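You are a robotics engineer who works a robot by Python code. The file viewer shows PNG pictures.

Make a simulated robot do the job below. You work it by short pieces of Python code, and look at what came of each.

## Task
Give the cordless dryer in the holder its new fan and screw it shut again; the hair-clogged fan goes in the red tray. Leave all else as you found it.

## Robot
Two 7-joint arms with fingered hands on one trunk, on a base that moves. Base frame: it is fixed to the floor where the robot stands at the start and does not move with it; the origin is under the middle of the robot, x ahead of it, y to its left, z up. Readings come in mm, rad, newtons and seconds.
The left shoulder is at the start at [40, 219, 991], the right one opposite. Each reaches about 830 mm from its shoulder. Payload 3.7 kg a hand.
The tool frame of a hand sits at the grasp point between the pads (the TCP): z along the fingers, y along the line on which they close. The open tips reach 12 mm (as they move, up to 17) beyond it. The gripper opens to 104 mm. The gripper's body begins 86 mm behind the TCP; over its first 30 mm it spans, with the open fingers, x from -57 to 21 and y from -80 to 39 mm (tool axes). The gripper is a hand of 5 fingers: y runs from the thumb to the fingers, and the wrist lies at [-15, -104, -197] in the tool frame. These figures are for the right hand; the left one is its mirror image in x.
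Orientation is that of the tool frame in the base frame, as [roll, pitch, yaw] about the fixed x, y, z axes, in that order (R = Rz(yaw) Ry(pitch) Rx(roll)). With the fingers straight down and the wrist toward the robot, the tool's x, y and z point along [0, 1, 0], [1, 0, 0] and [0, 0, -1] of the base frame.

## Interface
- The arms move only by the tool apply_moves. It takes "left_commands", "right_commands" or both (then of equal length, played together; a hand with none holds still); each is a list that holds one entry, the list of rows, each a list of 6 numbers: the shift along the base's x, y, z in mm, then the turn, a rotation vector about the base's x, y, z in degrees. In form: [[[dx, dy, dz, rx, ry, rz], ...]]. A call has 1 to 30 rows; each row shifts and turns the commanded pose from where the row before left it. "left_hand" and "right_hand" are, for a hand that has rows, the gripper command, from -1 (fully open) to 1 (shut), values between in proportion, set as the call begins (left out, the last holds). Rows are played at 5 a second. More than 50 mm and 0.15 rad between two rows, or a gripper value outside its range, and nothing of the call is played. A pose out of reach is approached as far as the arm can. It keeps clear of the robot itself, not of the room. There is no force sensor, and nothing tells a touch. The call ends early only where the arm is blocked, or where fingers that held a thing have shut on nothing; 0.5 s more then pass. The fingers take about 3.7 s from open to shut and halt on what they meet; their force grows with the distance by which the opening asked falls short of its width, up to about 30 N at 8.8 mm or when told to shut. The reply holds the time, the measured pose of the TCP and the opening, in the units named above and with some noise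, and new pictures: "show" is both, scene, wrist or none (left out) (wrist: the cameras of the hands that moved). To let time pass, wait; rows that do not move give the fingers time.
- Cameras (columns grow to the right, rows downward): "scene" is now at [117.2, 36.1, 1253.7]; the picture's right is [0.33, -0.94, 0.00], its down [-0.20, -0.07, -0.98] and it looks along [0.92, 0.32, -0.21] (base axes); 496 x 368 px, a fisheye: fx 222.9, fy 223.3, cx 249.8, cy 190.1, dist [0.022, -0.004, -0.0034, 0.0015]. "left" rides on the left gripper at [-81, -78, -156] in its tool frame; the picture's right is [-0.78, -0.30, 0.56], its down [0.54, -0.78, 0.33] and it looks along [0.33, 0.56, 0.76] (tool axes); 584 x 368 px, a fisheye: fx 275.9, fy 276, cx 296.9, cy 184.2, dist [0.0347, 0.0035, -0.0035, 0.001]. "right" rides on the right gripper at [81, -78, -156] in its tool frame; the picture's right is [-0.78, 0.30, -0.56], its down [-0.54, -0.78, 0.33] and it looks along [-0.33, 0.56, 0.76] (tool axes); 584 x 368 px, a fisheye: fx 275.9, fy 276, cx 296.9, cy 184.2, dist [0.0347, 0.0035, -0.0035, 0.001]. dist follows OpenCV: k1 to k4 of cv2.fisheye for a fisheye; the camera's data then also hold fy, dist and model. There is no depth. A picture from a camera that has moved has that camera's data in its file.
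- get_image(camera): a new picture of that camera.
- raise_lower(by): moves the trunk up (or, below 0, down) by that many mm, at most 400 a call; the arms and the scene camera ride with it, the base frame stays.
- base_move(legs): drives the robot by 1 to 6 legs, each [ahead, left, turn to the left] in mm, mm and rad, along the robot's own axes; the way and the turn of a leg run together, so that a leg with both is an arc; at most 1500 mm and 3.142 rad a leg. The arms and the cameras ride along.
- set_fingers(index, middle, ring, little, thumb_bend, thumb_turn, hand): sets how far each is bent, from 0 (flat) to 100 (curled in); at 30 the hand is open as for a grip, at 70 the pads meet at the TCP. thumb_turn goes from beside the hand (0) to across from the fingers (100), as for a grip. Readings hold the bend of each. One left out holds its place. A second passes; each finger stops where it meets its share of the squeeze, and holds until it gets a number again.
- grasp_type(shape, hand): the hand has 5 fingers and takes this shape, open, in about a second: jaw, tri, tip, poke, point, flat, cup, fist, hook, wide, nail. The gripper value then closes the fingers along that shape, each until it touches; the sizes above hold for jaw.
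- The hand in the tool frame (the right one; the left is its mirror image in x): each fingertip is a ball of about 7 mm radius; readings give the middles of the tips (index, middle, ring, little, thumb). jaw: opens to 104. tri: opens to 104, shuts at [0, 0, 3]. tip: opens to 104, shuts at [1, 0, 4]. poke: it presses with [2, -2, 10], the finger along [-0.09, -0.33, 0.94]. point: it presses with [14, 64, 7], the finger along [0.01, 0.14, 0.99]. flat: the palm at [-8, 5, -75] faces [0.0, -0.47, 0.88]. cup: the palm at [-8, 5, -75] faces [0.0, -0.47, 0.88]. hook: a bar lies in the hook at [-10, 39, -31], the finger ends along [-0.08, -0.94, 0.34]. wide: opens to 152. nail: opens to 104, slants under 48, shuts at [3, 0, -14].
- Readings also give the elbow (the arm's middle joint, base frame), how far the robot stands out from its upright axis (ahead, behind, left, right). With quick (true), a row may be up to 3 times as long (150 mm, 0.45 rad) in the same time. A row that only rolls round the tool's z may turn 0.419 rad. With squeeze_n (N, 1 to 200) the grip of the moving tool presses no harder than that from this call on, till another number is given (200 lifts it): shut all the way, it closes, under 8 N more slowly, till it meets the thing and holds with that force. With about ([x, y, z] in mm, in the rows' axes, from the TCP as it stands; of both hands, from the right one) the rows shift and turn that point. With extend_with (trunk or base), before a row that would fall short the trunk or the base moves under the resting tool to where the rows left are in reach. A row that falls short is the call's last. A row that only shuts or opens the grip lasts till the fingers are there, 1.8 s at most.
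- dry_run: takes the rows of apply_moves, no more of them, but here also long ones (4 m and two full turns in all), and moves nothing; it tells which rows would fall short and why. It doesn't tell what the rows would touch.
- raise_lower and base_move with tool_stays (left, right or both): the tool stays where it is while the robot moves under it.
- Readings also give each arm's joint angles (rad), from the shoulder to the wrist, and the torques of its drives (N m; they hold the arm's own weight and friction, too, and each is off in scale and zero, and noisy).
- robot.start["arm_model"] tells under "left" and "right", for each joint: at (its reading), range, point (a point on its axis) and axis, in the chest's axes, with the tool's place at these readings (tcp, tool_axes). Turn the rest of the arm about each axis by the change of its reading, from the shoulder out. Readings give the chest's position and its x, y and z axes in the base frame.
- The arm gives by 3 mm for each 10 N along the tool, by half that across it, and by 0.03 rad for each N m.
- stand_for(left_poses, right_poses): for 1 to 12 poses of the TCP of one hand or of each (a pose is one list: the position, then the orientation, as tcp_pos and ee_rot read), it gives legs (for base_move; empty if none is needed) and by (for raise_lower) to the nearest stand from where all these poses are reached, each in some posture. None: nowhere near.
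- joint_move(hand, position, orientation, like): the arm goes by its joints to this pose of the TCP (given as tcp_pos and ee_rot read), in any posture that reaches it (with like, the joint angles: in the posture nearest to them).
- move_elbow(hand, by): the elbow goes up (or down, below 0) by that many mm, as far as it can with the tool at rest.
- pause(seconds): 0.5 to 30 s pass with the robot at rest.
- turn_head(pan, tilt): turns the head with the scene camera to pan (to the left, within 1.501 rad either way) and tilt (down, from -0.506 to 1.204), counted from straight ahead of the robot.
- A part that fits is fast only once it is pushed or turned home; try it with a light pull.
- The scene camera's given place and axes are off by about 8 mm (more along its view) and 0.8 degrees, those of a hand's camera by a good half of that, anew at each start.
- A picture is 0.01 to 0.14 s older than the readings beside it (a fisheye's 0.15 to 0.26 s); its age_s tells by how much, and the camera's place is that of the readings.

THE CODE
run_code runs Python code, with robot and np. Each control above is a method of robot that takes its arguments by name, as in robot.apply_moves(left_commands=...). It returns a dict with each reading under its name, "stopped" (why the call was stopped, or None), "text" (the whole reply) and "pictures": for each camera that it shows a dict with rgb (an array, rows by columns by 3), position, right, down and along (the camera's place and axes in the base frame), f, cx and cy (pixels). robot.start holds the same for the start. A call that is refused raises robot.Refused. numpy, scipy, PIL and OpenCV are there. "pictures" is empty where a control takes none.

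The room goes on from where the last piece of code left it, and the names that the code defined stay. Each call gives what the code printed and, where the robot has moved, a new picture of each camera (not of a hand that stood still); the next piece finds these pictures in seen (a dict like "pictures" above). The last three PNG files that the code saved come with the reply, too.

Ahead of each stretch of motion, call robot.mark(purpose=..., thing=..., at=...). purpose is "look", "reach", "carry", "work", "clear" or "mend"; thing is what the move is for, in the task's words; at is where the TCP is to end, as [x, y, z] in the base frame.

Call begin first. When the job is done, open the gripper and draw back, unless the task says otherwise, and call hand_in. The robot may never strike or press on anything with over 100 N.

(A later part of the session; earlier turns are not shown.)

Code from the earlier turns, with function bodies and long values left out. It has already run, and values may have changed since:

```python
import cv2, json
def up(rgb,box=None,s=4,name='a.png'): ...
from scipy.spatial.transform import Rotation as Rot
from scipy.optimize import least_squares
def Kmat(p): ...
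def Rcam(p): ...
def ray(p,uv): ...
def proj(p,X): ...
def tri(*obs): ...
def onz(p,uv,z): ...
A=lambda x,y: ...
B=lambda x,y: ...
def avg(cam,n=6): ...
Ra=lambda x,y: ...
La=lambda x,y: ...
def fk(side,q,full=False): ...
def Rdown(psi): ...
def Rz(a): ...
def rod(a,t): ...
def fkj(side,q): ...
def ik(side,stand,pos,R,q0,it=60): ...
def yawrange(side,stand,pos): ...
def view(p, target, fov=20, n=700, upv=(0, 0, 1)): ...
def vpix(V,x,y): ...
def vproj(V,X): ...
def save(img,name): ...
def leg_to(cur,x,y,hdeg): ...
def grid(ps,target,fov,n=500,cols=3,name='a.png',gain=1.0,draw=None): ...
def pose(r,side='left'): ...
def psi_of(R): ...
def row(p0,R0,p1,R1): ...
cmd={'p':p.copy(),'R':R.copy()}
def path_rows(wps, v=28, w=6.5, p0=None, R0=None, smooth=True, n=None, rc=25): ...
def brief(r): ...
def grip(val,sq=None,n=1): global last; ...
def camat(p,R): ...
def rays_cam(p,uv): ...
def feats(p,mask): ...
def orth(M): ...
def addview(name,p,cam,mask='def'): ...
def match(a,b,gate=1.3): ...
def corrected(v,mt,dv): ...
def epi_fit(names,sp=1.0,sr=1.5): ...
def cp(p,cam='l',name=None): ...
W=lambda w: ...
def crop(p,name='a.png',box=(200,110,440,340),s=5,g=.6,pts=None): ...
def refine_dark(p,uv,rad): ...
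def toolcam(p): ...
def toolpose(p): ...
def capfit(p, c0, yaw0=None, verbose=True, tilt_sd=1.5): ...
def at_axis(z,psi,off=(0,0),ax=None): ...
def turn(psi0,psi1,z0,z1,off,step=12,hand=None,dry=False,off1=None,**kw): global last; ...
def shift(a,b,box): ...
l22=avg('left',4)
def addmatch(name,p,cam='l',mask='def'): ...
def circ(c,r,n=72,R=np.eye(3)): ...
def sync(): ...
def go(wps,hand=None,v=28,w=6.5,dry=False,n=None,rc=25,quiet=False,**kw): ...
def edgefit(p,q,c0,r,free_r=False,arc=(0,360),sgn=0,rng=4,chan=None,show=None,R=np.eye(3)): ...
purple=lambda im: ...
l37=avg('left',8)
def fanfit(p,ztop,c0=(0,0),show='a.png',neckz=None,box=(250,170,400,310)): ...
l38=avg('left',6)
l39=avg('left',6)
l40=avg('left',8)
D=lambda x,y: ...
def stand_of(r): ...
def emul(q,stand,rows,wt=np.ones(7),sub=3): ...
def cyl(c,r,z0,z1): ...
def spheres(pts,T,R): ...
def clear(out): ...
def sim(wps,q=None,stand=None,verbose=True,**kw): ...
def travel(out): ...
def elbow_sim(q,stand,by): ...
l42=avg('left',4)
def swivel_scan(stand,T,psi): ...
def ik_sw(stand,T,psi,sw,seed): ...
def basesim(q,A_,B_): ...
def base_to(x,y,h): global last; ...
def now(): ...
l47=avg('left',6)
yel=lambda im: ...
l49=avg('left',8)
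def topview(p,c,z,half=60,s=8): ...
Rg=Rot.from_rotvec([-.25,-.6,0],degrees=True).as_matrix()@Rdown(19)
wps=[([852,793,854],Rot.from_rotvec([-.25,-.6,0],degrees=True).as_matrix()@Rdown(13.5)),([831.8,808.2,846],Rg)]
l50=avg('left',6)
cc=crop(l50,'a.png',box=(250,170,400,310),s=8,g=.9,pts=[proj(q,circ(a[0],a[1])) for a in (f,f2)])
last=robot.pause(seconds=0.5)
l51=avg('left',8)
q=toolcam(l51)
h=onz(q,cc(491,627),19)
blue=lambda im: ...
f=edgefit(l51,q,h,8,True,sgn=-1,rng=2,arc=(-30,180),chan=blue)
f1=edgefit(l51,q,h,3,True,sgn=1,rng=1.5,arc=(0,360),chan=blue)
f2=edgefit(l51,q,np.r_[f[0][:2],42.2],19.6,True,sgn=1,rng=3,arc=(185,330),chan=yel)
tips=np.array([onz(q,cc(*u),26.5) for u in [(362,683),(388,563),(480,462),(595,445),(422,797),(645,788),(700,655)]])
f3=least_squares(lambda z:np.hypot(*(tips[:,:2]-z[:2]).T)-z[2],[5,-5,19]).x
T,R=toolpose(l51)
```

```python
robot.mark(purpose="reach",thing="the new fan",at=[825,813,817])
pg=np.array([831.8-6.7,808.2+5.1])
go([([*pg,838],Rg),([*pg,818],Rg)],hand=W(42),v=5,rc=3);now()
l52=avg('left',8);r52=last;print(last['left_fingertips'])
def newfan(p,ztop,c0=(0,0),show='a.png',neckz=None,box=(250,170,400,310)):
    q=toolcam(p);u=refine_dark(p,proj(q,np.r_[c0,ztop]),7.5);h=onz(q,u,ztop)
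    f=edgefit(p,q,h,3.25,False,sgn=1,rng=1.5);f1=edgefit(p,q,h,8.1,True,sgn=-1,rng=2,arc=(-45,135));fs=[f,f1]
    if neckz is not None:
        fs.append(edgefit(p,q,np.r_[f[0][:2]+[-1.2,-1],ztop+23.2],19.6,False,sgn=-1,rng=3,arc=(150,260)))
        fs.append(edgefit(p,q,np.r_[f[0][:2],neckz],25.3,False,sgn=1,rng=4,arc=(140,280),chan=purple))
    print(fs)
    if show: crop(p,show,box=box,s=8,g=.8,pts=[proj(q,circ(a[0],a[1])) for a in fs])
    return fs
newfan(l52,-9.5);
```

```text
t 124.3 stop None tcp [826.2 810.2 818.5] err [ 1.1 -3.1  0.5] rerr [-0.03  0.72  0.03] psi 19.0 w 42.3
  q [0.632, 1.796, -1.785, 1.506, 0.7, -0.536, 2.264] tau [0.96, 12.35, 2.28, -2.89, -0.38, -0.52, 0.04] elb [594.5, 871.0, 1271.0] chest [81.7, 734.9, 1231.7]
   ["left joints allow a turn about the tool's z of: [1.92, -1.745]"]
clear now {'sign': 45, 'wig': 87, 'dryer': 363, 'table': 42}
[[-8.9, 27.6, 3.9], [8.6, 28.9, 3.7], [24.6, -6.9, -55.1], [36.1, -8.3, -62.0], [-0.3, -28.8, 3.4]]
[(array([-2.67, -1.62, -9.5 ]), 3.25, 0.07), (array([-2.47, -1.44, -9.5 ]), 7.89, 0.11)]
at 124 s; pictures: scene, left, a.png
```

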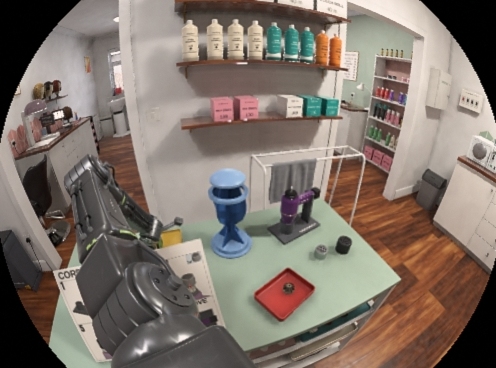

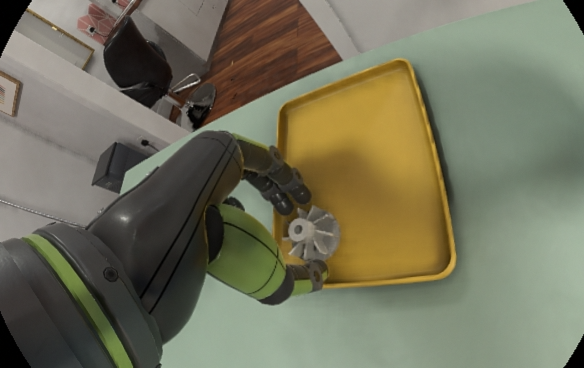

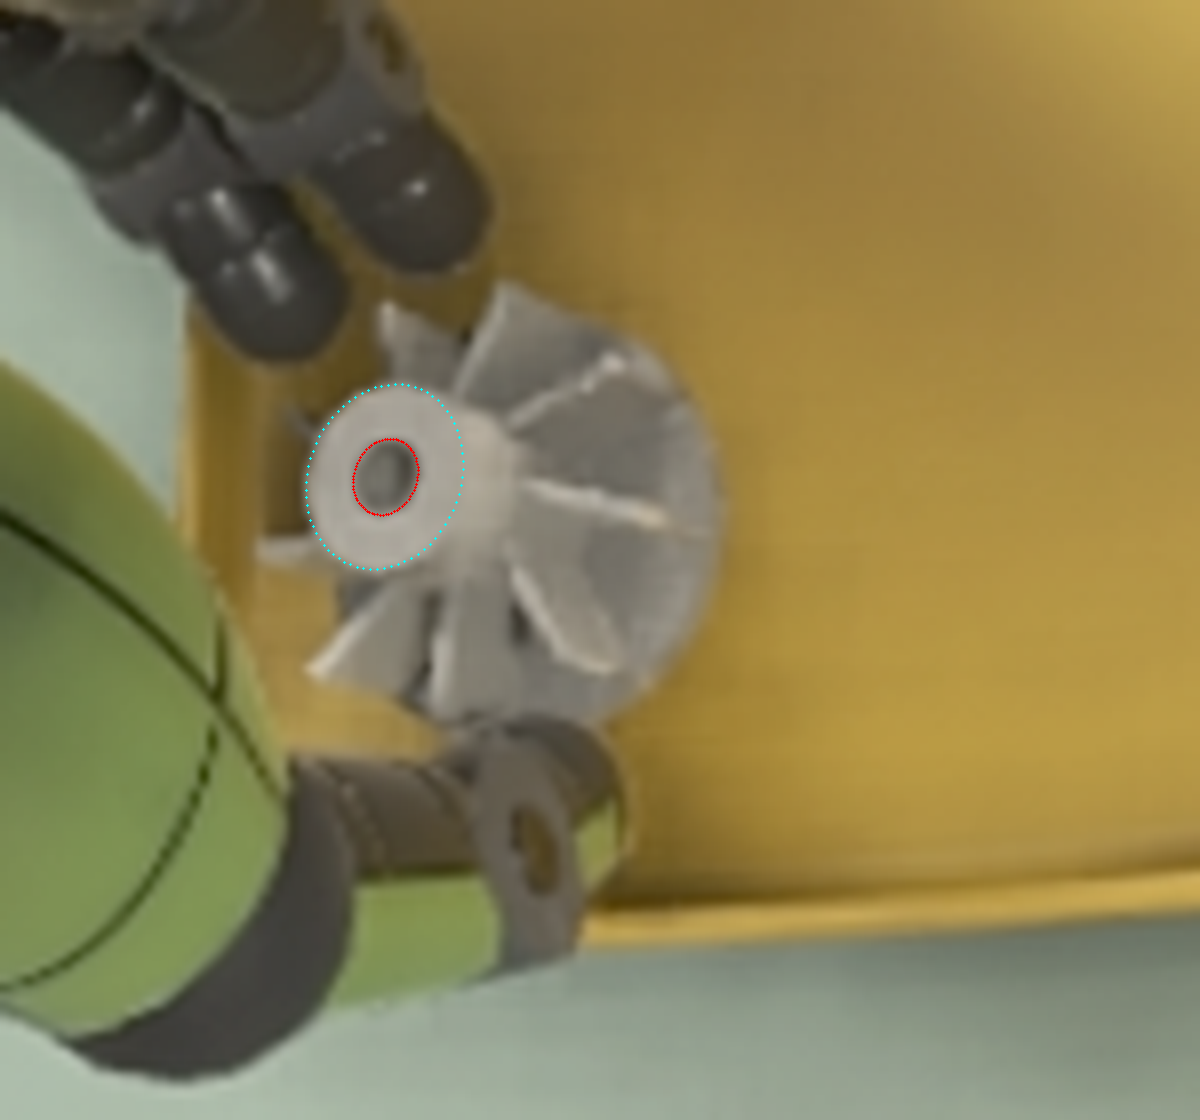

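```python
def nudge(d,settle=2,**kw):
    global last
    d=[float(v) for v in d]+[0.]*(6-len(d))
    last=robot.apply_moves(left_commands=[[d]+[[0]*6]*settle],**kw);cmd['p']=cmd['p']+d[:3];cmd['R']=Rot.from_rotvec(d[3:],degrees=True).as_matrix()@cmd['R'];brief(last)
nudge([0,0,-2.5],1)
l53=avg('left',8);r53=last;newfan(l53,-10);
q=toolcam(l53);print(edgefit(l53,q,[-1,0,13.2],19.6,True,sgn=1,rng=3,arc=(170,260),chan=yel))
```

```text
t 124.7 stop None tcp [826.5 811.5 816. ] err [ 1.4 -1.8  0.5] rerr [-0.09  0.7   0.03] psi 19.0 w 42.2
  q [0.632, 1.787, -1.791, 1.499, 0.691, -0.532, 2.276] tau [0.51, 11.82, 1.72, -2.65, -0.28, -0.43, 0.02] elb [594.6, 866.6, 1271.4] chest [81.2, 734.9, 1231.7]
   ["left joints allow a turn about the tool's z of: [1.92, -1.745]"]
[(array([ -1.12,  -0.23, -10.  ]), 3.25, 0.11), (array([ -1.06,  -0.21, -10.  ]), 8.04, 0.1)]
(array([-1.95, -0.99, 13.2 ]), 19.4, 0.07)
at 125 s; pictures: scene, a.png
```

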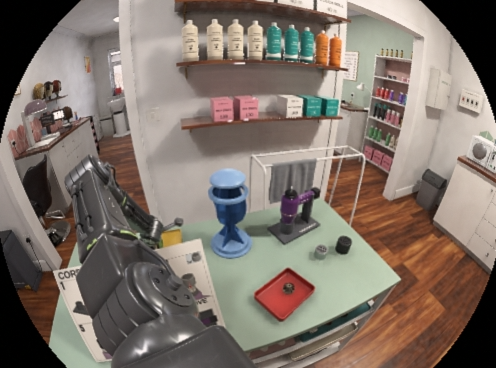

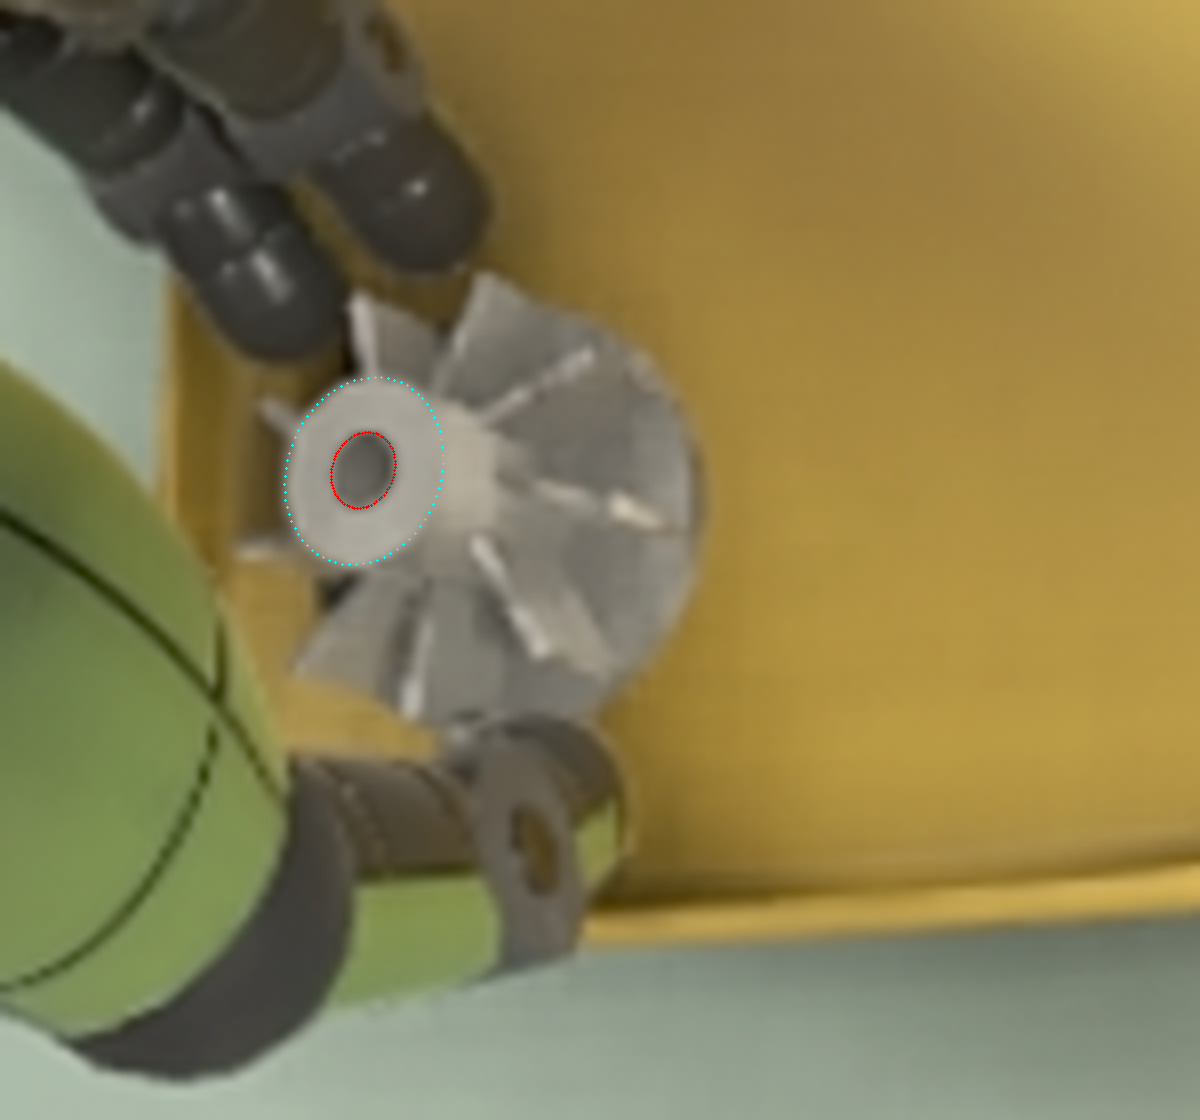

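```python
grip(1,sq=15)
l54=avg('left',6);r54=last;newfan(l54,-10);print(edgefit(l54,q,[-1,0,13.2],19.6,False,sgn=1,rng=3,arc=(160,250),chan=yel))
robot.mark(purpose="carry",thing="the new fan to the dryer's shaft",at=[786,274.5,1019])
go([([*pg,850],Rg)],v=9);now()
l55=avg('left',6);r55=last;newfan(l55,-10,show='b.png');print(edgefit(l55,q,[-1,0,13.2],19.6,False,sgn=1,rng=3,arc=(160,250),chan=yel),last['left_fingertips'])
wps=[([850,790,960],14),([865,765,1070],10),([820,660,1180],4),([775,520,1185],-14)]
o=sim(wps);go(wps,dry=True)
for a in o[::3]:print('     ',a[0].round(2),a[1][3].round(),a[2].round())
```

```text
t 126.0 stop None tcp [826.7 811.9 816.2] err [ 1.6 -1.4  0.7] rerr [-0.05  0.59  0.03] psi 19.0 w 33.9
  q [0.632, 1.787, -1.792, 1.499, 0.689, -0.534, 2.278] tau [0.47, 11.41, 1.77, -1.27, -0.12, -0.2, -0.06] elb [594.6, 866.6, 1271.4] chest [81.3, 735.0, 1231.7]
   ["left joints allow a turn about the tool's z of: [1.92, -1.745]"]
   [56.0, 58.0, 98.0, 100.0, 57.0, 100.0] [[-9.0, 24.9, 4.4], [9.1, 24.1, 2.9], [23.8, -6.7, -59.4], [36.3, -8.0, -67.4], [0.0, -22.8, 2.4]]
[(array([ -0.24,   3.01, -10.  ]), 3.25, 0.09), (array([  0.07,   3.33, -10.  ]), 7.97, 0.08)]
(array([-1.28,  1.7 , 13.2 ]), 19.6, 0.1)
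t 127.6 stop None tcp [825.8 813.3 847.7] err [ 0.7 -0.  -2.3] rerr [-0.09  0.7   0.09] psi 19.1 w 33.0
  q [0.618, 1.878, -1.717, 1.573, 0.771, -0.56, 2.166] tau [-0.34, 12.83, 2.94, -3.04, -0.26, -0.4, -0.03] elb [584.5, 880.2, 1292.5] chest [81.4, 735.0, 1231.7]
   ["left joints allow a turn about the tool's z of: [1.92, -1.92]"]
clear now {'sign': 54, 'wig': 86, 'dryer': 364, 'table': 72}
[(array([ -0.82,   2.38, -10.  ]), 3.25, 0.1), (array([ -0.89,   2.56, -10.  ]), 8.17, 0.12)]
(array([-1.29,  1.18, 13.2 ]), 19.6, 0.09) [[-9.2, 24.4, 4.4], [9.1, 24.1, 2.9], [24.5, -5.2, -64.1], [37.2, -6.0, -71.1], [0.0, -22.8, 2.4]]
 q [ 0.09  2.23 -0.3   1.63  1.65 -1.04  1.13] elb [ 547.  819. 1424.] err 0.0 {'sign': 60, 'wig': 80, 'dryer': 281, 'table': 83}
21 every row is in reach
left fingertips at the last pose, as now bent (base frame): [[798.0, 504.0, 1180.0], [802.0, 522.0, 1181.0], [779.0, 544.0, 1249.0], [781.0, 556.0, 1255.0], [754.0, 524.0, 1183.0]]
      [ 0.61  1.9  -1.68  1.58  0.81 -0.56  2.11] [ 584.  885. 1301.] [828. 810. 863.]
      [ 0.54  2.05 -1.48  1.62  1.08 -0.58  1.76] [ 565.  894. 1344.] [845. 794. 940.]
      [ 0.51  2.17 -1.3   1.61  1.36 -0.65  1.43] [ 545.  900. 1377.] [ 858.  777. 1018.]
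      [ 0.51  2.24 -1.12  1.6   1.52 -0.79  1.23] [ 530.  902. 1397.] [ 858.  748. 1088.]
      [ 0.45  2.29 -0.89  1.65  1.59 -0.94  1.2 ] [ 522.  892. 1416.] [ 835.  695. 1144.]
      [ 0.35  2.29 -0.66  1.65  1.64 -1.04  1.18] [ 524.  872. 1427.] [ 811.  633. 1181.]
      [ 0.19  2.25 -0.42  1.65  1.64 -1.04  1.16] [ 540.  839. 1425.] [ 787.  557. 1184.]
at 128 s; pictures: scene, left, a.png, b.png
```

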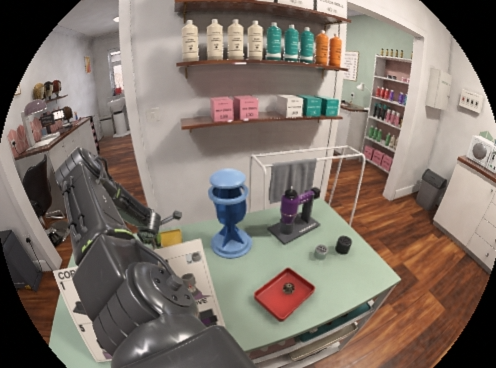

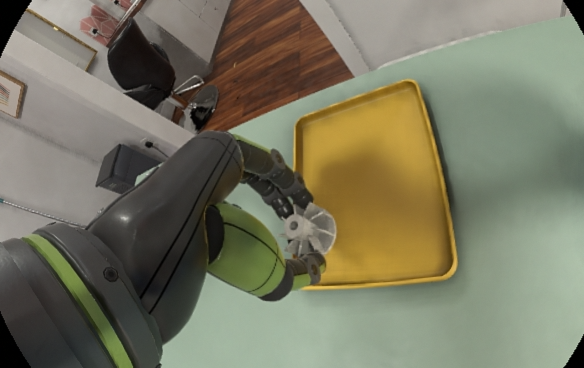

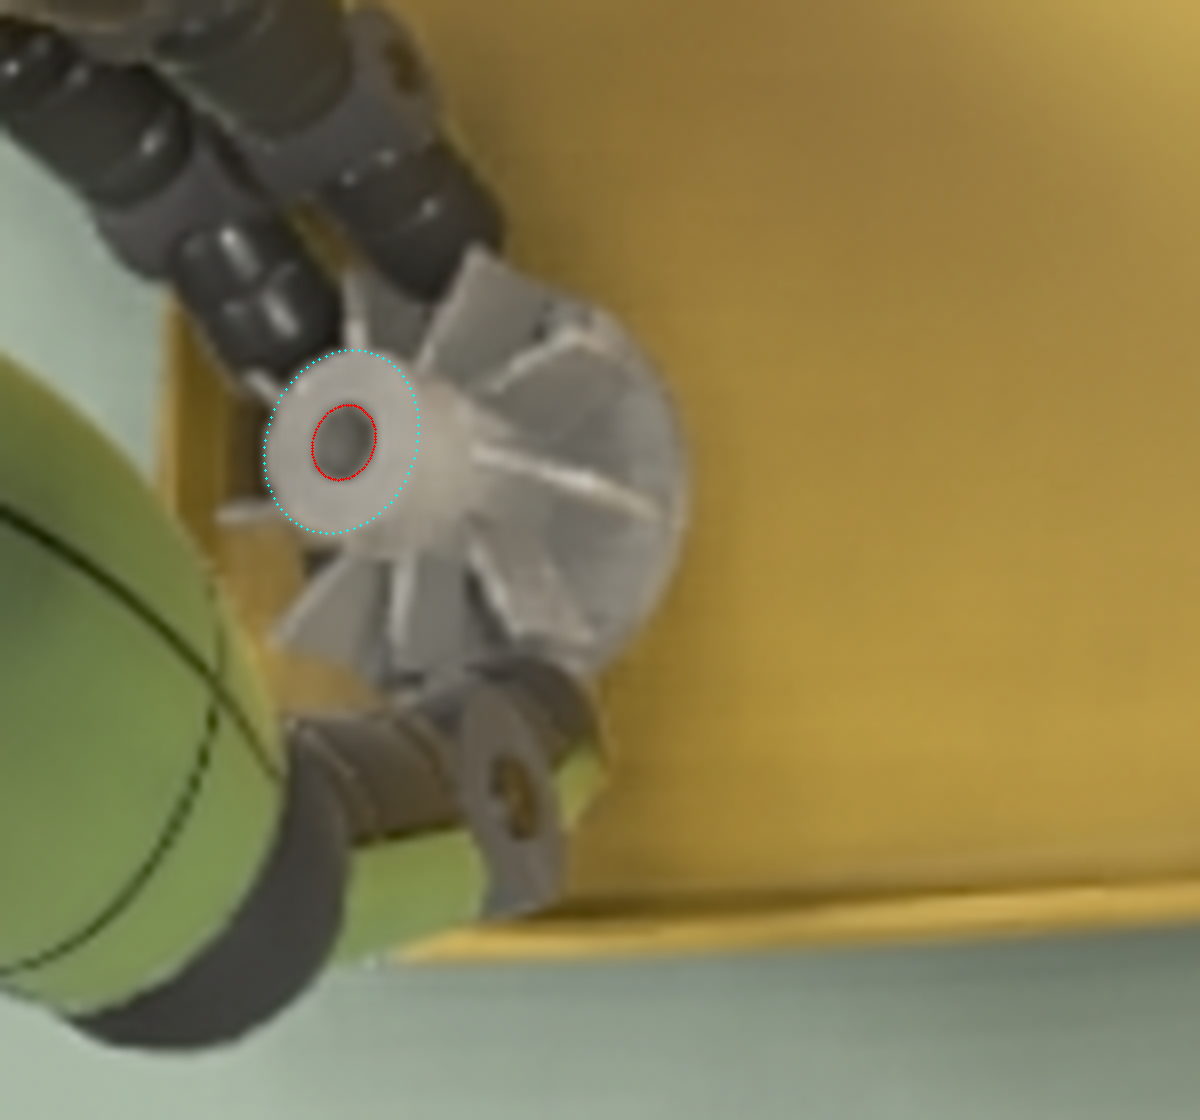

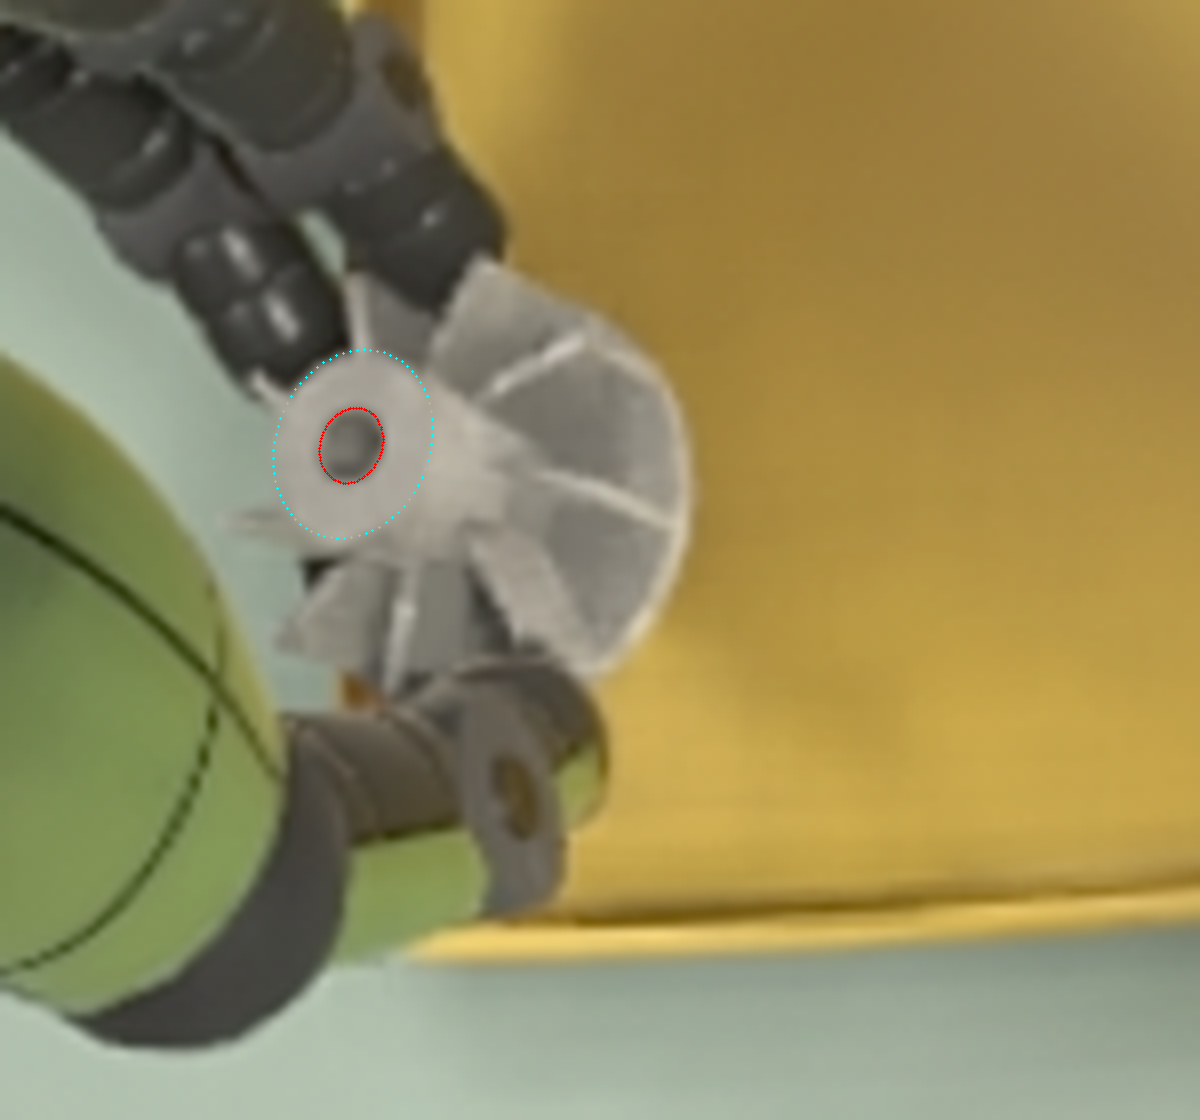

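```python
go(wps,v=30);now()
basesim(last['left_joint angles'],stand_of(last),(55,180,-45,1231))
assert last['left_elbow'][2]>1350 and last['left_width']>28
base_to(57,192,-45)
l56=avg('left',6);r56=last;s56=avg('scene',4);newfan(l56,-10);
```

```text
t 132.2 stop None tcp [ 777.7  517.1 1184.8] err [ 2.7 -2.9 -0.2] rerr [0.32 0.84 0.32] psi -13.7 w 33.0
  q [0.077, 2.217, -0.264, 1.6, 1.651, -1.079, 1.114] tau [6.56, 12.19, 4.83, -4.42, -0.62, 0.36, 0.05] elb [550.5, 817.4, 1419.3] chest [81.4, 733.8, 1229.6]
   ["left joints allow a turn about the tool's z of: [2.094, -1.92]"]
clear now {'sign': 230, 'wig': 97, 'dryer': 281, 'table': 374}
 base {'sign': 230, 'wig': 97, 'dryer': 193, 'table': 374} [ 766.  334. 1189.]
[461.69380733080635, -293.88228953713707, 0.5136018366025517]
t 135.9 stop None tcp [ 761.9  346.2 1187. ] err [ 2.3 -1.4  2. ] rerr [-0.13  0.89  0.39] psi 15.7 w 33.0
  q [0.075, 2.218, -0.264, 1.6, 1.651, -1.079, 1.115] tau [6.23, 11.75, 4.66, -4.81, -0.62, 0.36, -0.04] elb [417.0, 497.6, 1419.2] chest [50.2, 194.3, 1230.6]
[48.0, 195.1, -0.789] (50.2, 194.3, np.float64(-45.17826376495504), 1230.6)
[(array([ -0.87,   2.4 , -10.  ]), 3.25, 0.11), (array([ -0.69,   2.51, -10.  ]), 8.21, 0.09)]
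at 136 s; pictures: scene, right, left, a.png
```

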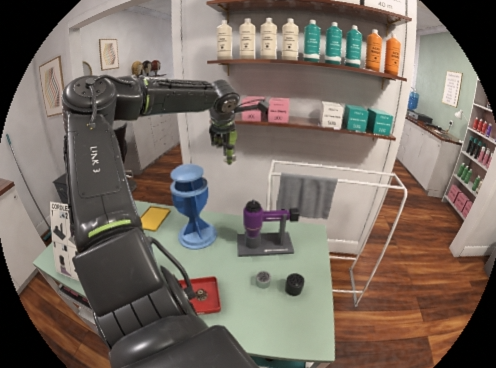

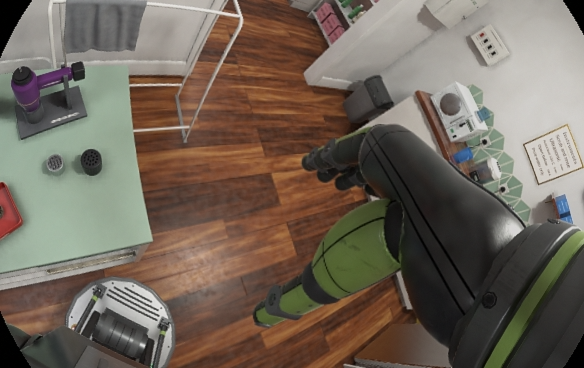

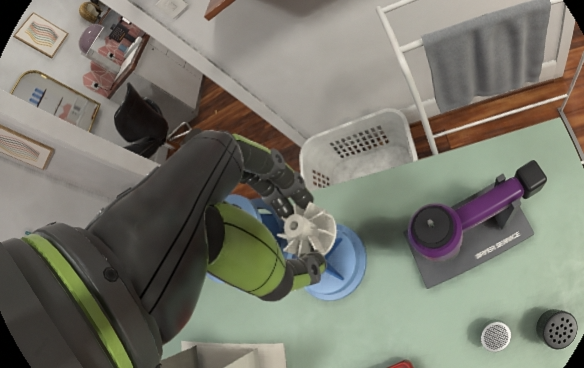

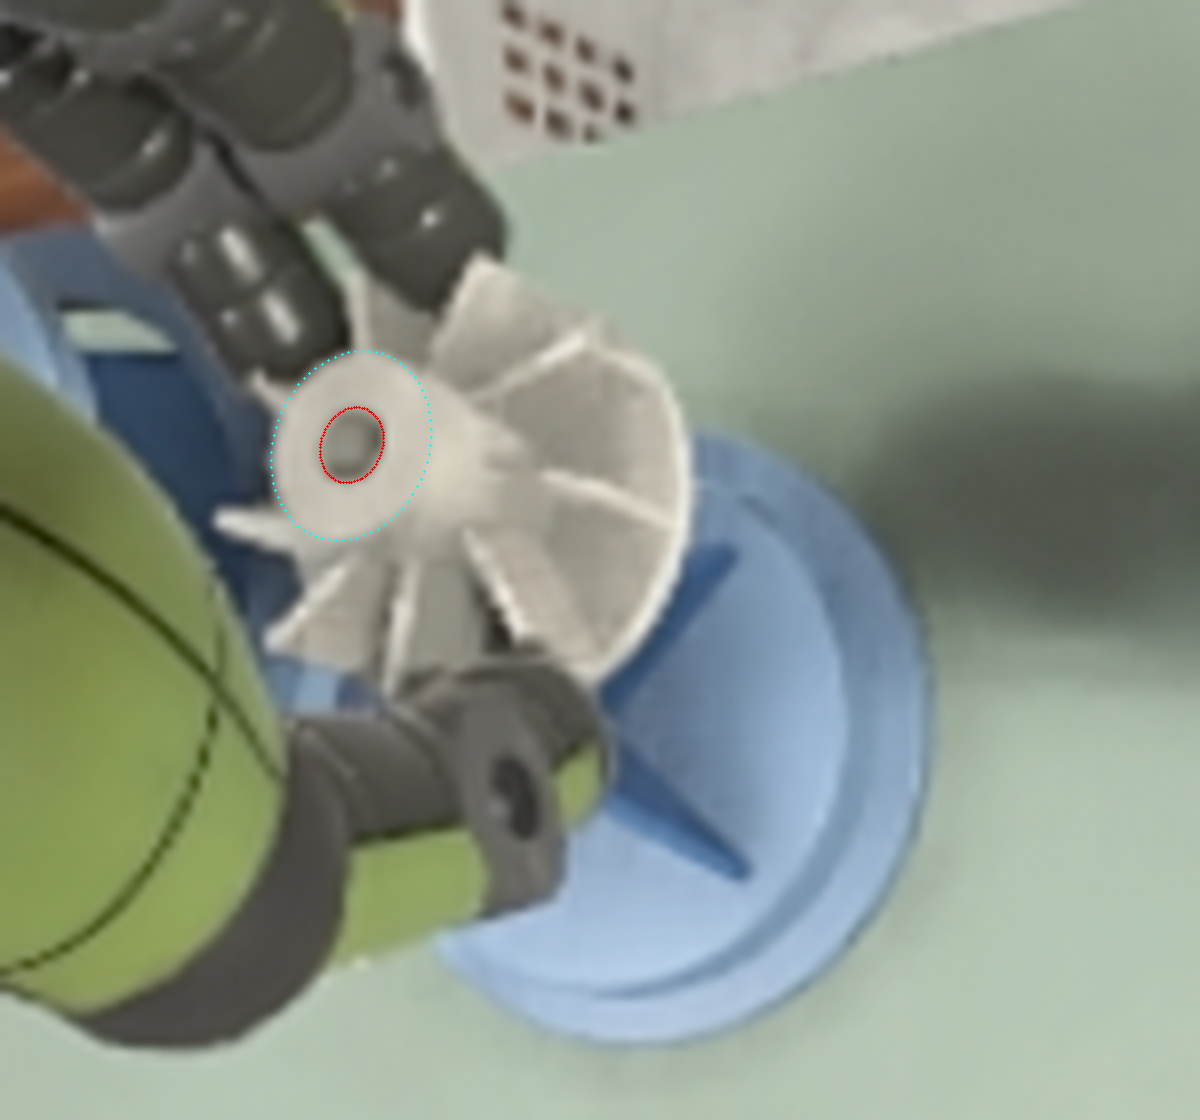

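```python
print(robot.dry_run(left_commands=[[[0]*6]])['text']);print((cmd['p']+np.array(last['left_fingertips'])@cmd['R'].T).round(1))
def dry_seq(seq,dz=0):
    p0,R0=cmd['p'],cmd['R'];rows=[]
    for p1,ps in seq:
        p1=np.array(p1,float)+[0,0,dz];R1=Rdown(ps);rows.append(row(p0,R0,p1,R1));p0,R0=p1,R1
    print(robot.dry_run(left_commands=[rows])['text'].split('\n')[0])
a=[786,275]
seq=[([*a,1075],11),([*a,1019],11),([*a,1075],11),([700,250,1070],0),([610,215,880],0),([610,215,818],0),([610,215,880],0),([700,250,1075],0),([*a,1075],0),([*a,1019],0),([*a,1075],0),([680,190,1070],5),([598,109,900],10),([598,109,831],10),([598,109,900],10),([700,200,1100],60),([*a,1100],108),([*a,1028],108),([*a,1026],0),([*a,1024],-104),([*a,1024],0),([*a,1022],108)]
for dz in(0,40,70): print(dz);dry_seq(seq,dz)
q=cp(l56);print(onz(q,(427,288.5),810),onz(q,(495.5,336),836),onz(q,(561,329),853))
```

```text
every row is in reach
left fingertips at the last pose, as now bent (base frame): [[786.0, 346.0, 1181.0], [780.0, 363.0, 1182.0], [750.0, 371.0, 1251.0], [746.0, 382.0, 1257.0], [739.0, 342.0, 1184.0]]
[[ 785.6  345.2 1180.6]
 [ 779.8  363.  1181.2]
 [ 748.1  369.8 1249.1]
 [ 744.   381.9 1256.1]
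 [ 737.6  341.6 1182.6]]
0
left hand would fall short: row 6, 14, 15, 18, 22 (row 6: joint 1 at its end (1 is at the shoulder); short by 5.0 mm and 0.0 rad; another posture of the arm reaches the last pose; with extend_with the robot looks for a place from which the rows are in reach)
40
every row is in reach
70
every row is in reach
[714.3 319.5 810. ] [609.  213.5 836. ] [594.4 106.7 853. ]
at 136 s; pictures: scene
```

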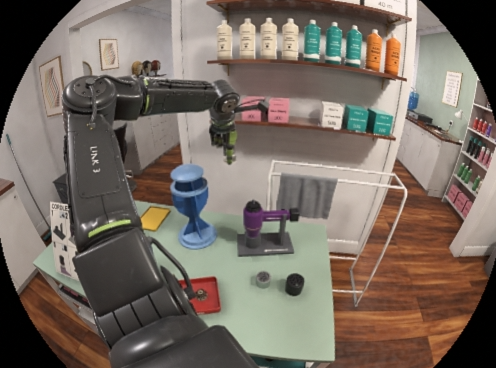

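```python
last=robot.raise_lower(by=-70);cmd['p']=cmd['p']+[0.5,0.4,-69.5];brief(last);now()
cmd['R']=Rot.from_rotvec([0,.55,.35],degrees=True).as_matrix()@cmd['R']
def go_s(wps,settle=2,**kw):
    global last
    hand=kw.pop('hand',None);rows,p1,R1=path_rows(wps,**kw);t=robot.dry_run(left_commands=[rows])['text']
    if 'every row is in reach' not in t: raise RuntimeError(t)
    last=robot.apply_moves(left_commands=[rows+[[0]*6]*settle],**({} if hand is None else {'left_hand':hand}));cmd['p'],cmd['R']=p1,R1;brief(last)
go_s([([784,274.1,1068],11),([784,274.1,1044],11)],v=16,rc=12)
l57=avg('left',10);r57=last;newfan(l57,-10,(-1,2),neckz=55);
```

```text
t 137.3 stop None tcp [ 761.2  346.9 1116.5] err [ 1.1 -1.1  1. ] rerr [-0.21  0.75  0.39] psi 15.7 w 32.8
  q [0.075, 2.218, -0.262, 1.602, 1.651, -1.08, 1.115] tau [5.92, 11.87, 4.68, -4.1, -0.66, 0.38, 0.07] elb [416.2, 495.1, 1349.3] chest [48.2, 197.1, 1160.0]
clear now {'sign': 302, 'wig': 73, 'dryer': 132, 'table': 320}
t 140.2 stop None tcp [ 785.1  275.7 1043.7] err [ 1.1  1.6 -0.3] rerr [-0.15  0.18  0.18] psi 11.2 w 33.9
  q [-0.293, 2.197, -0.058, 1.587, 1.541, -0.929, 1.29] tau [9.69, 10.98, 4.47, -3.95, -0.62, 0.15, 0.0] elb [465.8, 451.4, 1332.2] chest [48.2, 195.1, 1161.3]
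   ["left joints allow a turn about the tool's z of: [2.094, -1.745]"]
[(array([ -0.3 ,   1.97, -10.  ]), 3.25, 0.14), (array([ -0.24,   2.01, -10.  ]), 8.22, 0.17), (array([-1.58,  1.05, 13.2 ]), 19.6, 0.15), (array([ 0.31, -0.96, 55.  ]), 25.3, 0.2)]
at 140 s; pictures: scene, right, left, a.png
```

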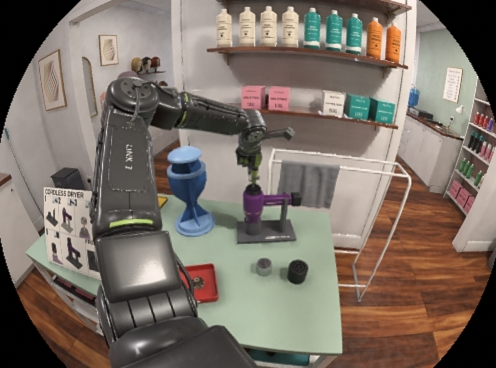

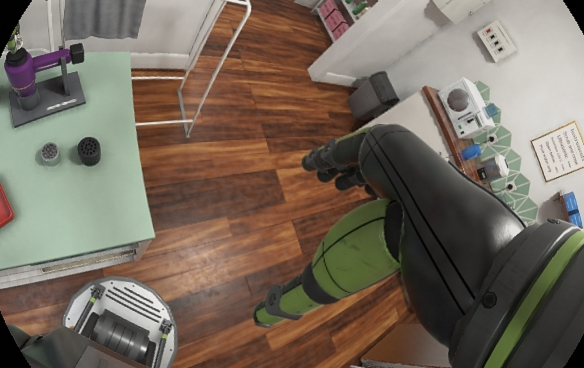

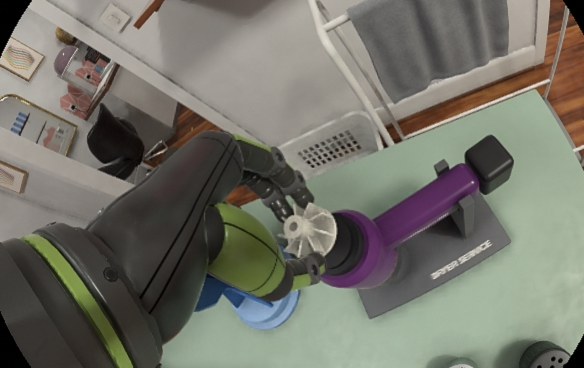

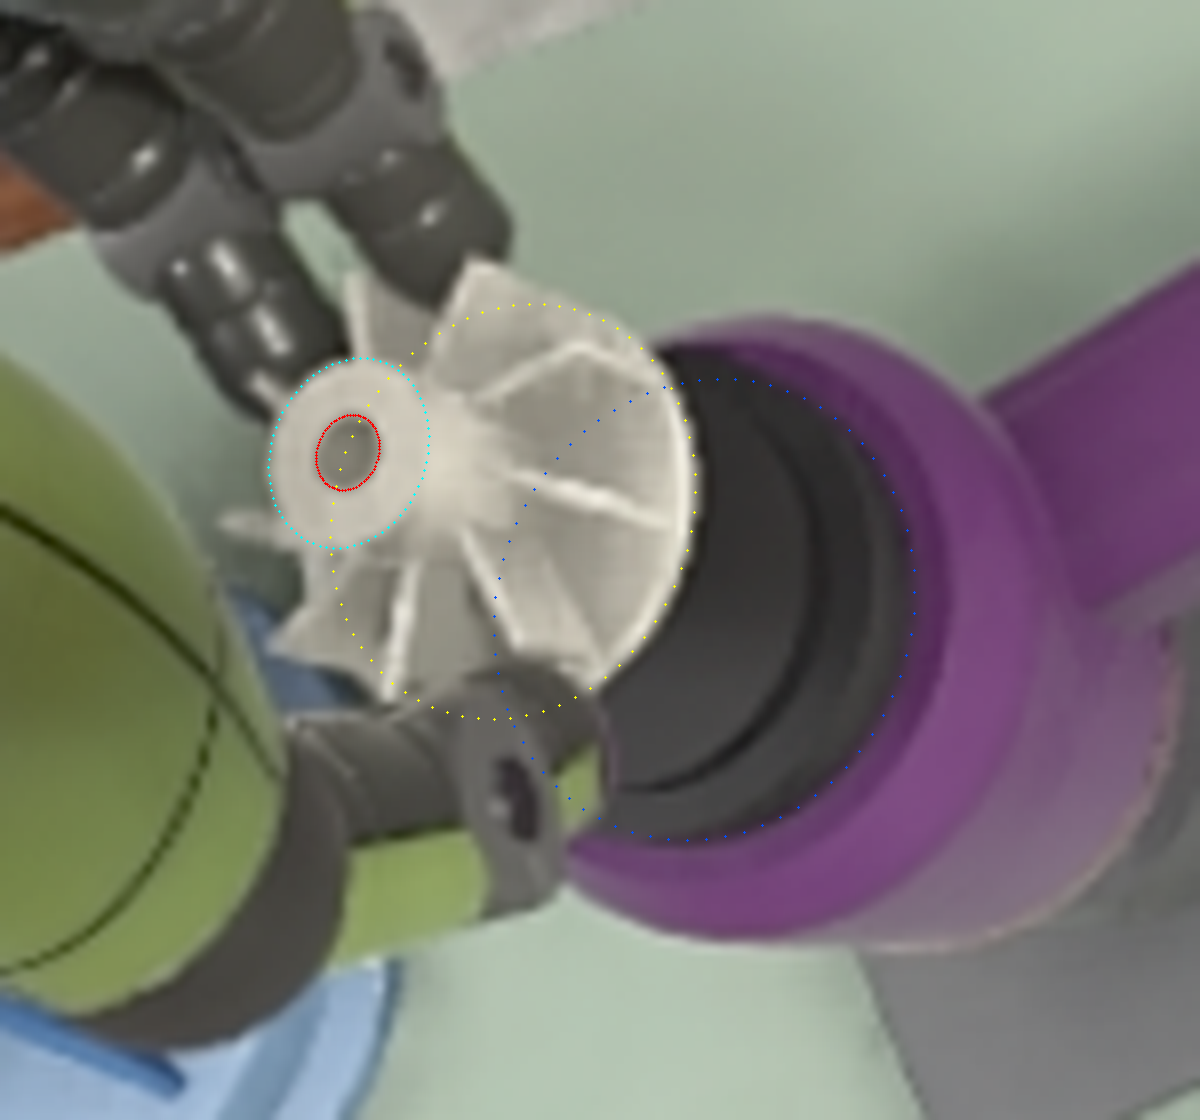

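```python
PROF=np.array([[850,24],[880,25],[915,34],[930,36],[977,36],[988,29.5],[988.1,25.4],[1000,25.4],[1000.1,21.5],[1006,21.5],[1006.1,0]])
def dryer_points(p,ztcp,c=(-.5,0),excl=None,zmax=1006):
    q=toolcam(p);im=p['rgb'].astype(np.float32);_,R=toolpose(p)
    ys,xs=np.mgrid[90:300,300:530];uv=np.c_[xs.ravel(),ys.ravel()].astype(float);d=rays_cam(p,uv)@Rcam(q).T;o=q['position']
    zs=np.arange(zmax,905,-.5);X=o+d[:,None,:]*((ztcp-zs-o[2])[None,:,None]/d[:,None,2:3])
    s=np.hypot(X[...,0]-c[0],X[...,1]-c[1])-np.interp(zs,PROF[:,0],PROF[:,1])[None]
    hit=(s<=0).any(1);k=np.where(hit,(s<=0).argmax(1),s.argmin(1));ok=(s.min(1)<2.5)&(k<len(zs)-3);P_=X[np.arange(len(k)),k]
    Xh=o+d*((ztcp-958-o[2])/d[:,2:3]);w=(Xh-[c[0],c[1],0])@R.T;al=w[:,0]*.21-w[:,1]*.978;ac=w[:,0]*.978+w[:,1]*.21
    okh=(~ok)&(al>42)&(al<190)&(np.abs(ac)<26)&~((al>110)&(al<145))
    P_[okh]=Xh[okh];ok|=okh
    if excl is not None: ok&=~excl(uv)
    return P_[ok],uv[ok]
def register(pref,P_,uv,pcur,t0,excl=None,sr=0.25):
    q=toolcam(pcur);Rrel=toolpose(pcur)[1].T@toolpose(pref)[1];x=np.r_[t0,0,0,0,1,0.]
    T=lambda x,X:(X@Rrel.T)@Rot.from_rotvec(x[3:6],degrees=True).as_matrix().T+x[:3]
    if excl is not None:
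        m=~excl(proj(q,T(x,P_)));P_=P_[m];uv=uv[m]
    from scipy.ndimage import map_coordinates
    for sg in(2.,.8):
        A_=cv2.GaussianBlur(np.sqrt(pref['rgb'].astype(np.float32)),(0,0),sg);B_=cv2.GaussianBlur(np.sqrt(pcur['rgb'].astype(np.float32)),(0,0),sg).astype(float);a=A_[uv[:,1].astype(int),uv[:,0].astype(int)]
        def f(x):
            u=proj(q,T(x,P_));b=np.stack([map_coordinates(B_[...,k],[u[:,1],u[:,0]],order=1) for k in range(3)],1)
            e=((b*x[6]+x[7]-a)/.15).ravel();e=np.sign(e)*np.sqrt(2*np.log1p(e**2/2))
            return np.r_[e/6,x[3:6]/sr]
        s=least_squares(f,x,diff_step=None,x_scale=[1,1,1,.2,.2,.2,.02,.2],max_nfev=30);x=s.x
    return x,(lambda X:T(x,np.array(X,float))),np.sqrt(np.diag(np.linalg.inv(s.jac.T@s.jac)))[:6]
exf=lambda uv:(np.hypot(uv[:,0]-311,(uv[:,1]-233)*.95)<33)|((uv[:,0]<333)&(uv[:,1]>250))
P38,U38=dryer_points(l38,1019.3,excl=exf);P39,U39=dryer_points(l39,1025.5,excl=exf);print(len(P38))
for nm,pp,dz in(('39',l39,6),('40',l40,25),('57',l57,24.5)):
    x,T,sd=register(l38,P38,U38,pp,[0,0,dz],exf);print(nm,x.round(2),sd.round(2),'shaft top',T([0,0,-4.7]).round(2))
for nm,pp,dz in(('40',l40,19),('57',l57,18.5)):
    x,T,sd=register(l39,P39,U39,pp,[0,0,dz],exf);print(nm,x.round(2),sd.round(2),'shaft top',T([0,0,1.5]).round(2))
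for pp in (l37,l38,l39,l40,l55,l56,l57):
    q=toolcam(pp);print(edgefit(pp,q,[-.3,1,-10],8.1,True,sgn=-1,rng=3,arc=(-45,135))[:2],edgefit(pp,q,[-1.4,0,13.2],19.6,False,sgn=-1,rng=3,arc=(150,250))[:2])
print(last['left_fingertips'])
```

```text
11535
39 [ 0.3   0.09  7.62 -0.14  0.03 -0.07  1.02 -0.12] [0.1  0.09 0.23 0.08 0.08 0.03] shaft top [0.31 0.08 2.92]
40 [ 1.73  0.61 24.88  0.15  0.1   0.05  1.02 -0.23] [0.13 0.12 0.3  0.09 0.11 0.04] shaft top [ 1.73  0.63 20.18]
57 [ 1.93  0.69 25.71  0.12  0.05  0.06  1.03 -0.24] [0.13 0.12 0.3  0.09 0.11 0.04] shaft top [ 1.93  0.72 21.01]
40 [ 1.09  0.34 16.55  0.26  0.31  0.05  1.01 -0.15] [0.11 0.1  0.22 0.08 0.08 0.03] shaft top [ 1.1   0.33 18.05]
57 [ 1.35  0.52 17.54  0.24  0.21  0.07  1.02 -0.17] [0.12 0.1  0.24 0.08 0.09 0.03] shaft top [ 1.35  0.5  19.04]
(array([ -0.19,   0.55, -10.  ]), 8.24) (array([-1.38, -0.17, 13.2 ]), 19.6)
(array([ -0.07,   0.21, -10.  ]), 8.19) (array([-1.18, -0.76, 13.2 ]), 19.6)
(array([ -0.06,   0.23, -10.  ]), 8.02) (array([-1.44, -0.76, 13.2 ]), 19.6)
(array([ -0.93,  -0.06, -10.  ]), 8.22) (array([-1.59, -1.03, 13.2 ]), 19.6)
(array([ -0.99,   2.49, -10.  ]), 8.24) (array([-1.33,  1.16, 13.2 ]), 19.6)
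(array([ -0.73,   2.49, -10.  ]), 8.23) (array([-1.19,  0.94, 13.2 ]), 19.6)
(array([ -0.24,   2.02, -10.  ]), 8.22) (array([-1.6 ,  1.11, 13.2 ]), 19.6)
[[-9.3, 24.3, 2.3], [9.2, 22.0, 3.2], [24.5, -5.2, -64.1], [37.2, -6.0, -71.1], [-0.4, -23.5, 2.4]]
at 140 s; pictures: none, as the robot has not moved
```

```python
def fan_align(p,dz,show='a.png'):
    q=toolcam(p);hb=edgefit(p,q,[-.3,2,-10],8.1,True,sgn=-1,rng=3,arc=(-45,135));ds=edgefit(p,q,[-1.4,1,13.2],19.6,False,sgn=-1,rng=3,arc=(150,250))
    x,T,_=register(l38,P38,U38,p,[0,0,dz],exf);a=T([0,0,-4.7])+[0,0,4.7]
    x,T,_=register(l39,P39,U39,p,[0,0,dz-7.5],exf);b=T([0.2,0.05,2.9])+[0,0,4.7]
    fan=ds[0][:2]-[-1.3,-.45];e=((a+b)/2)[:2]-fan
    print('hub',hb[:2],'disc',ds[0],'shaft',a.round(2),b.round(2),'move tool',e.round(2),'world',(cmd['R']@np.r_[e,0]).round(2))
    crop(p,show,box=(250,170,400,310),s=8,g=.8);return cmd['R']@np.r_[e,0]
nudge([-1.4,1.6,-3.5],3)
l58=avg('left',10);r58=last;e=fan_align(l58,21.5)
```

```text
t 141.1 stop None tcp [ 783.   275.9 1041.4] err [0.4 0.2 0.9] rerr [-0.04  0.2   0.18] psi 11.2 w 33.9
  q [-0.293, 2.203, -0.075, 1.595, 1.539, -0.913, 1.3] tau [9.37, 10.85, 4.85, -4.51, -0.54, 0.19, -0.01] elb [463.1, 446.9, 1334.0] chest [48.2, 195.2, 1161.7]
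   ["left joints allow a turn about the tool's z of: [2.094, -1.745]"]
hub (array([ -0.23,   2.11, -10.  ]), 8.15) disc [-1.7   1.19 13.2 ] shaft [-0.36  1.83 21.56] [-0.59  1.74 21.36] move tool [-0.07  0.15] world [ 0.16 -0.05  0.  ]
at 141 s; pictures: scene, left, a.png
```

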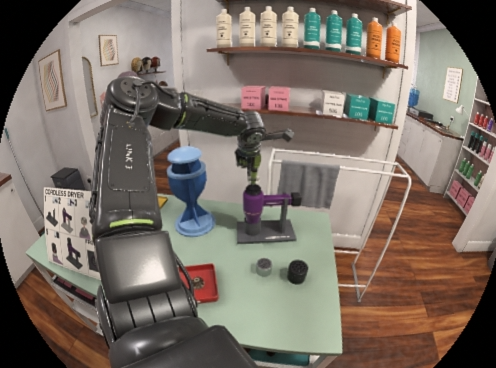

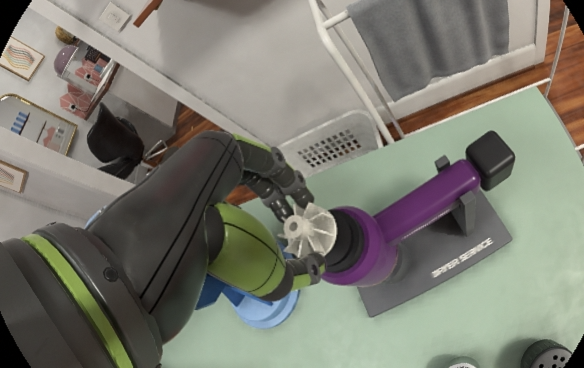

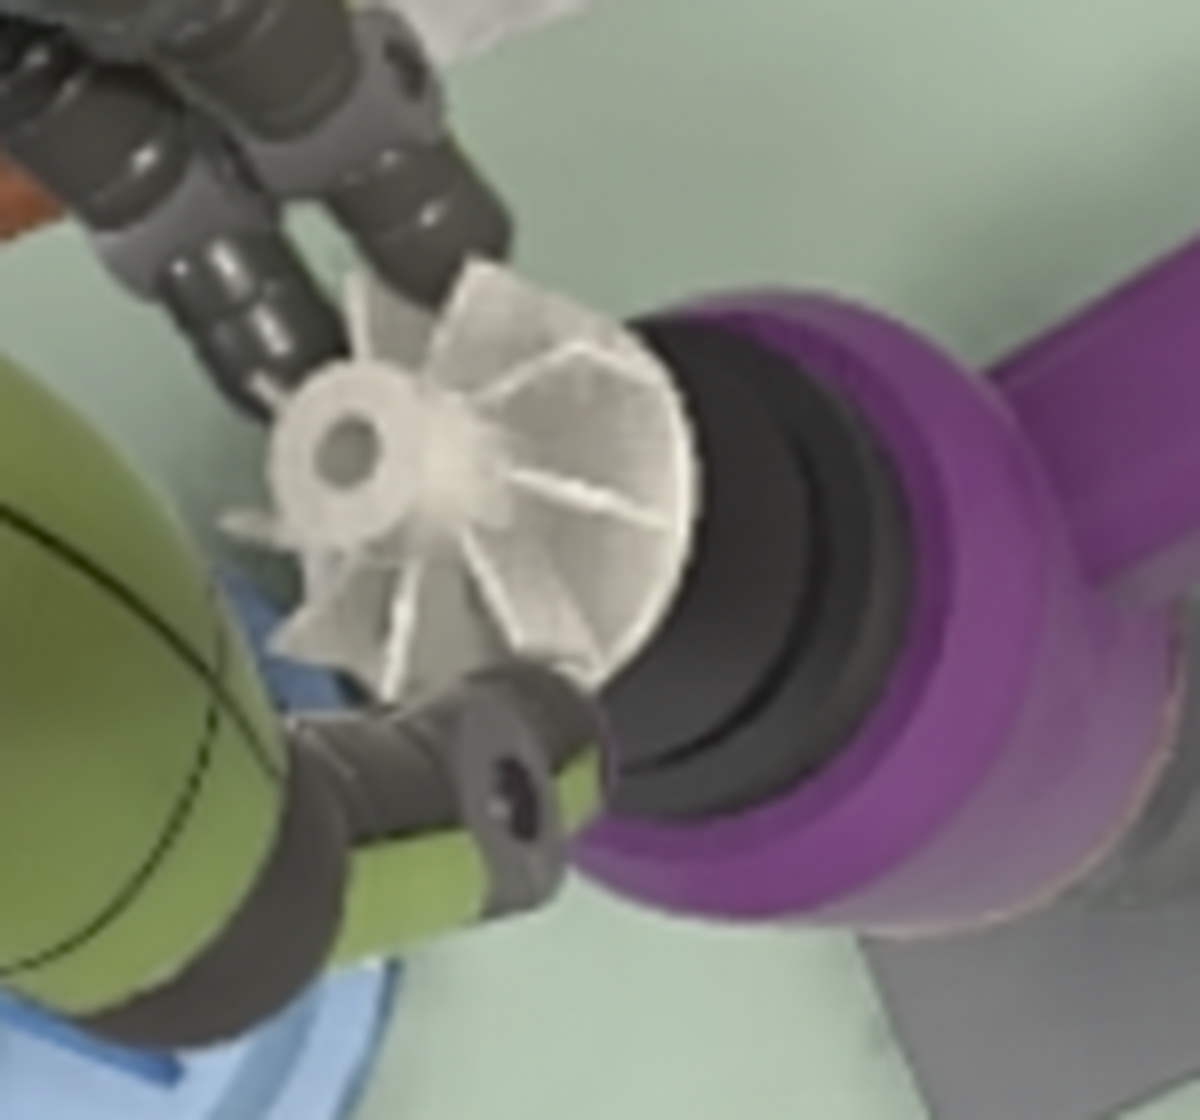

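```python
robot.mark(purpose="work",thing="push the new fan onto the shaft",at=[782.6,275.7,1017])
go_s([(cmd['p']+[0,0,-8],cmd['R'])],n=5,settle=2)
l59=avg('left',8);r59=last;e=fan_align(l59,13.5);print(last['left_fingertips'])
```

```text
t 142.6 stop None tcp [ 782.9  276.7 1031.7] err [ 0.3  1.  -0.8] rerr [-0.15  0.18  0.18] psi 11.2 w 33.0
  q [-0.305, 2.194, -0.08, 1.604, 1.518, -0.899, 1.321] tau [9.4, 11.27, 4.7, -4.16, -0.55, 0.14, 0.01] elb [468.0, 449.9, 1329.7] chest [48.3, 195.1, 1161.7]
   ["left joints allow a turn about the tool's z of: [2.094, -1.745]"]
hub (array([ -0.57,   2.06, -10.  ]), 8.13) disc [-1.75  1.05 13.2 ] shaft [-0.58  1.73 13.04] [-0.68  1.68 13.09] move tool [-0.18  0.21] world [ 0.24 -0.14  0.  ]
[[-8.9, 24.5, 4.4], [9.0, 21.5, 3.2], [24.5, -5.2, -64.1], [37.2, -6.0, -71.1], [-0.4, -23.5, 2.4]]
at 143 s; pictures: scene, left, a.png
```

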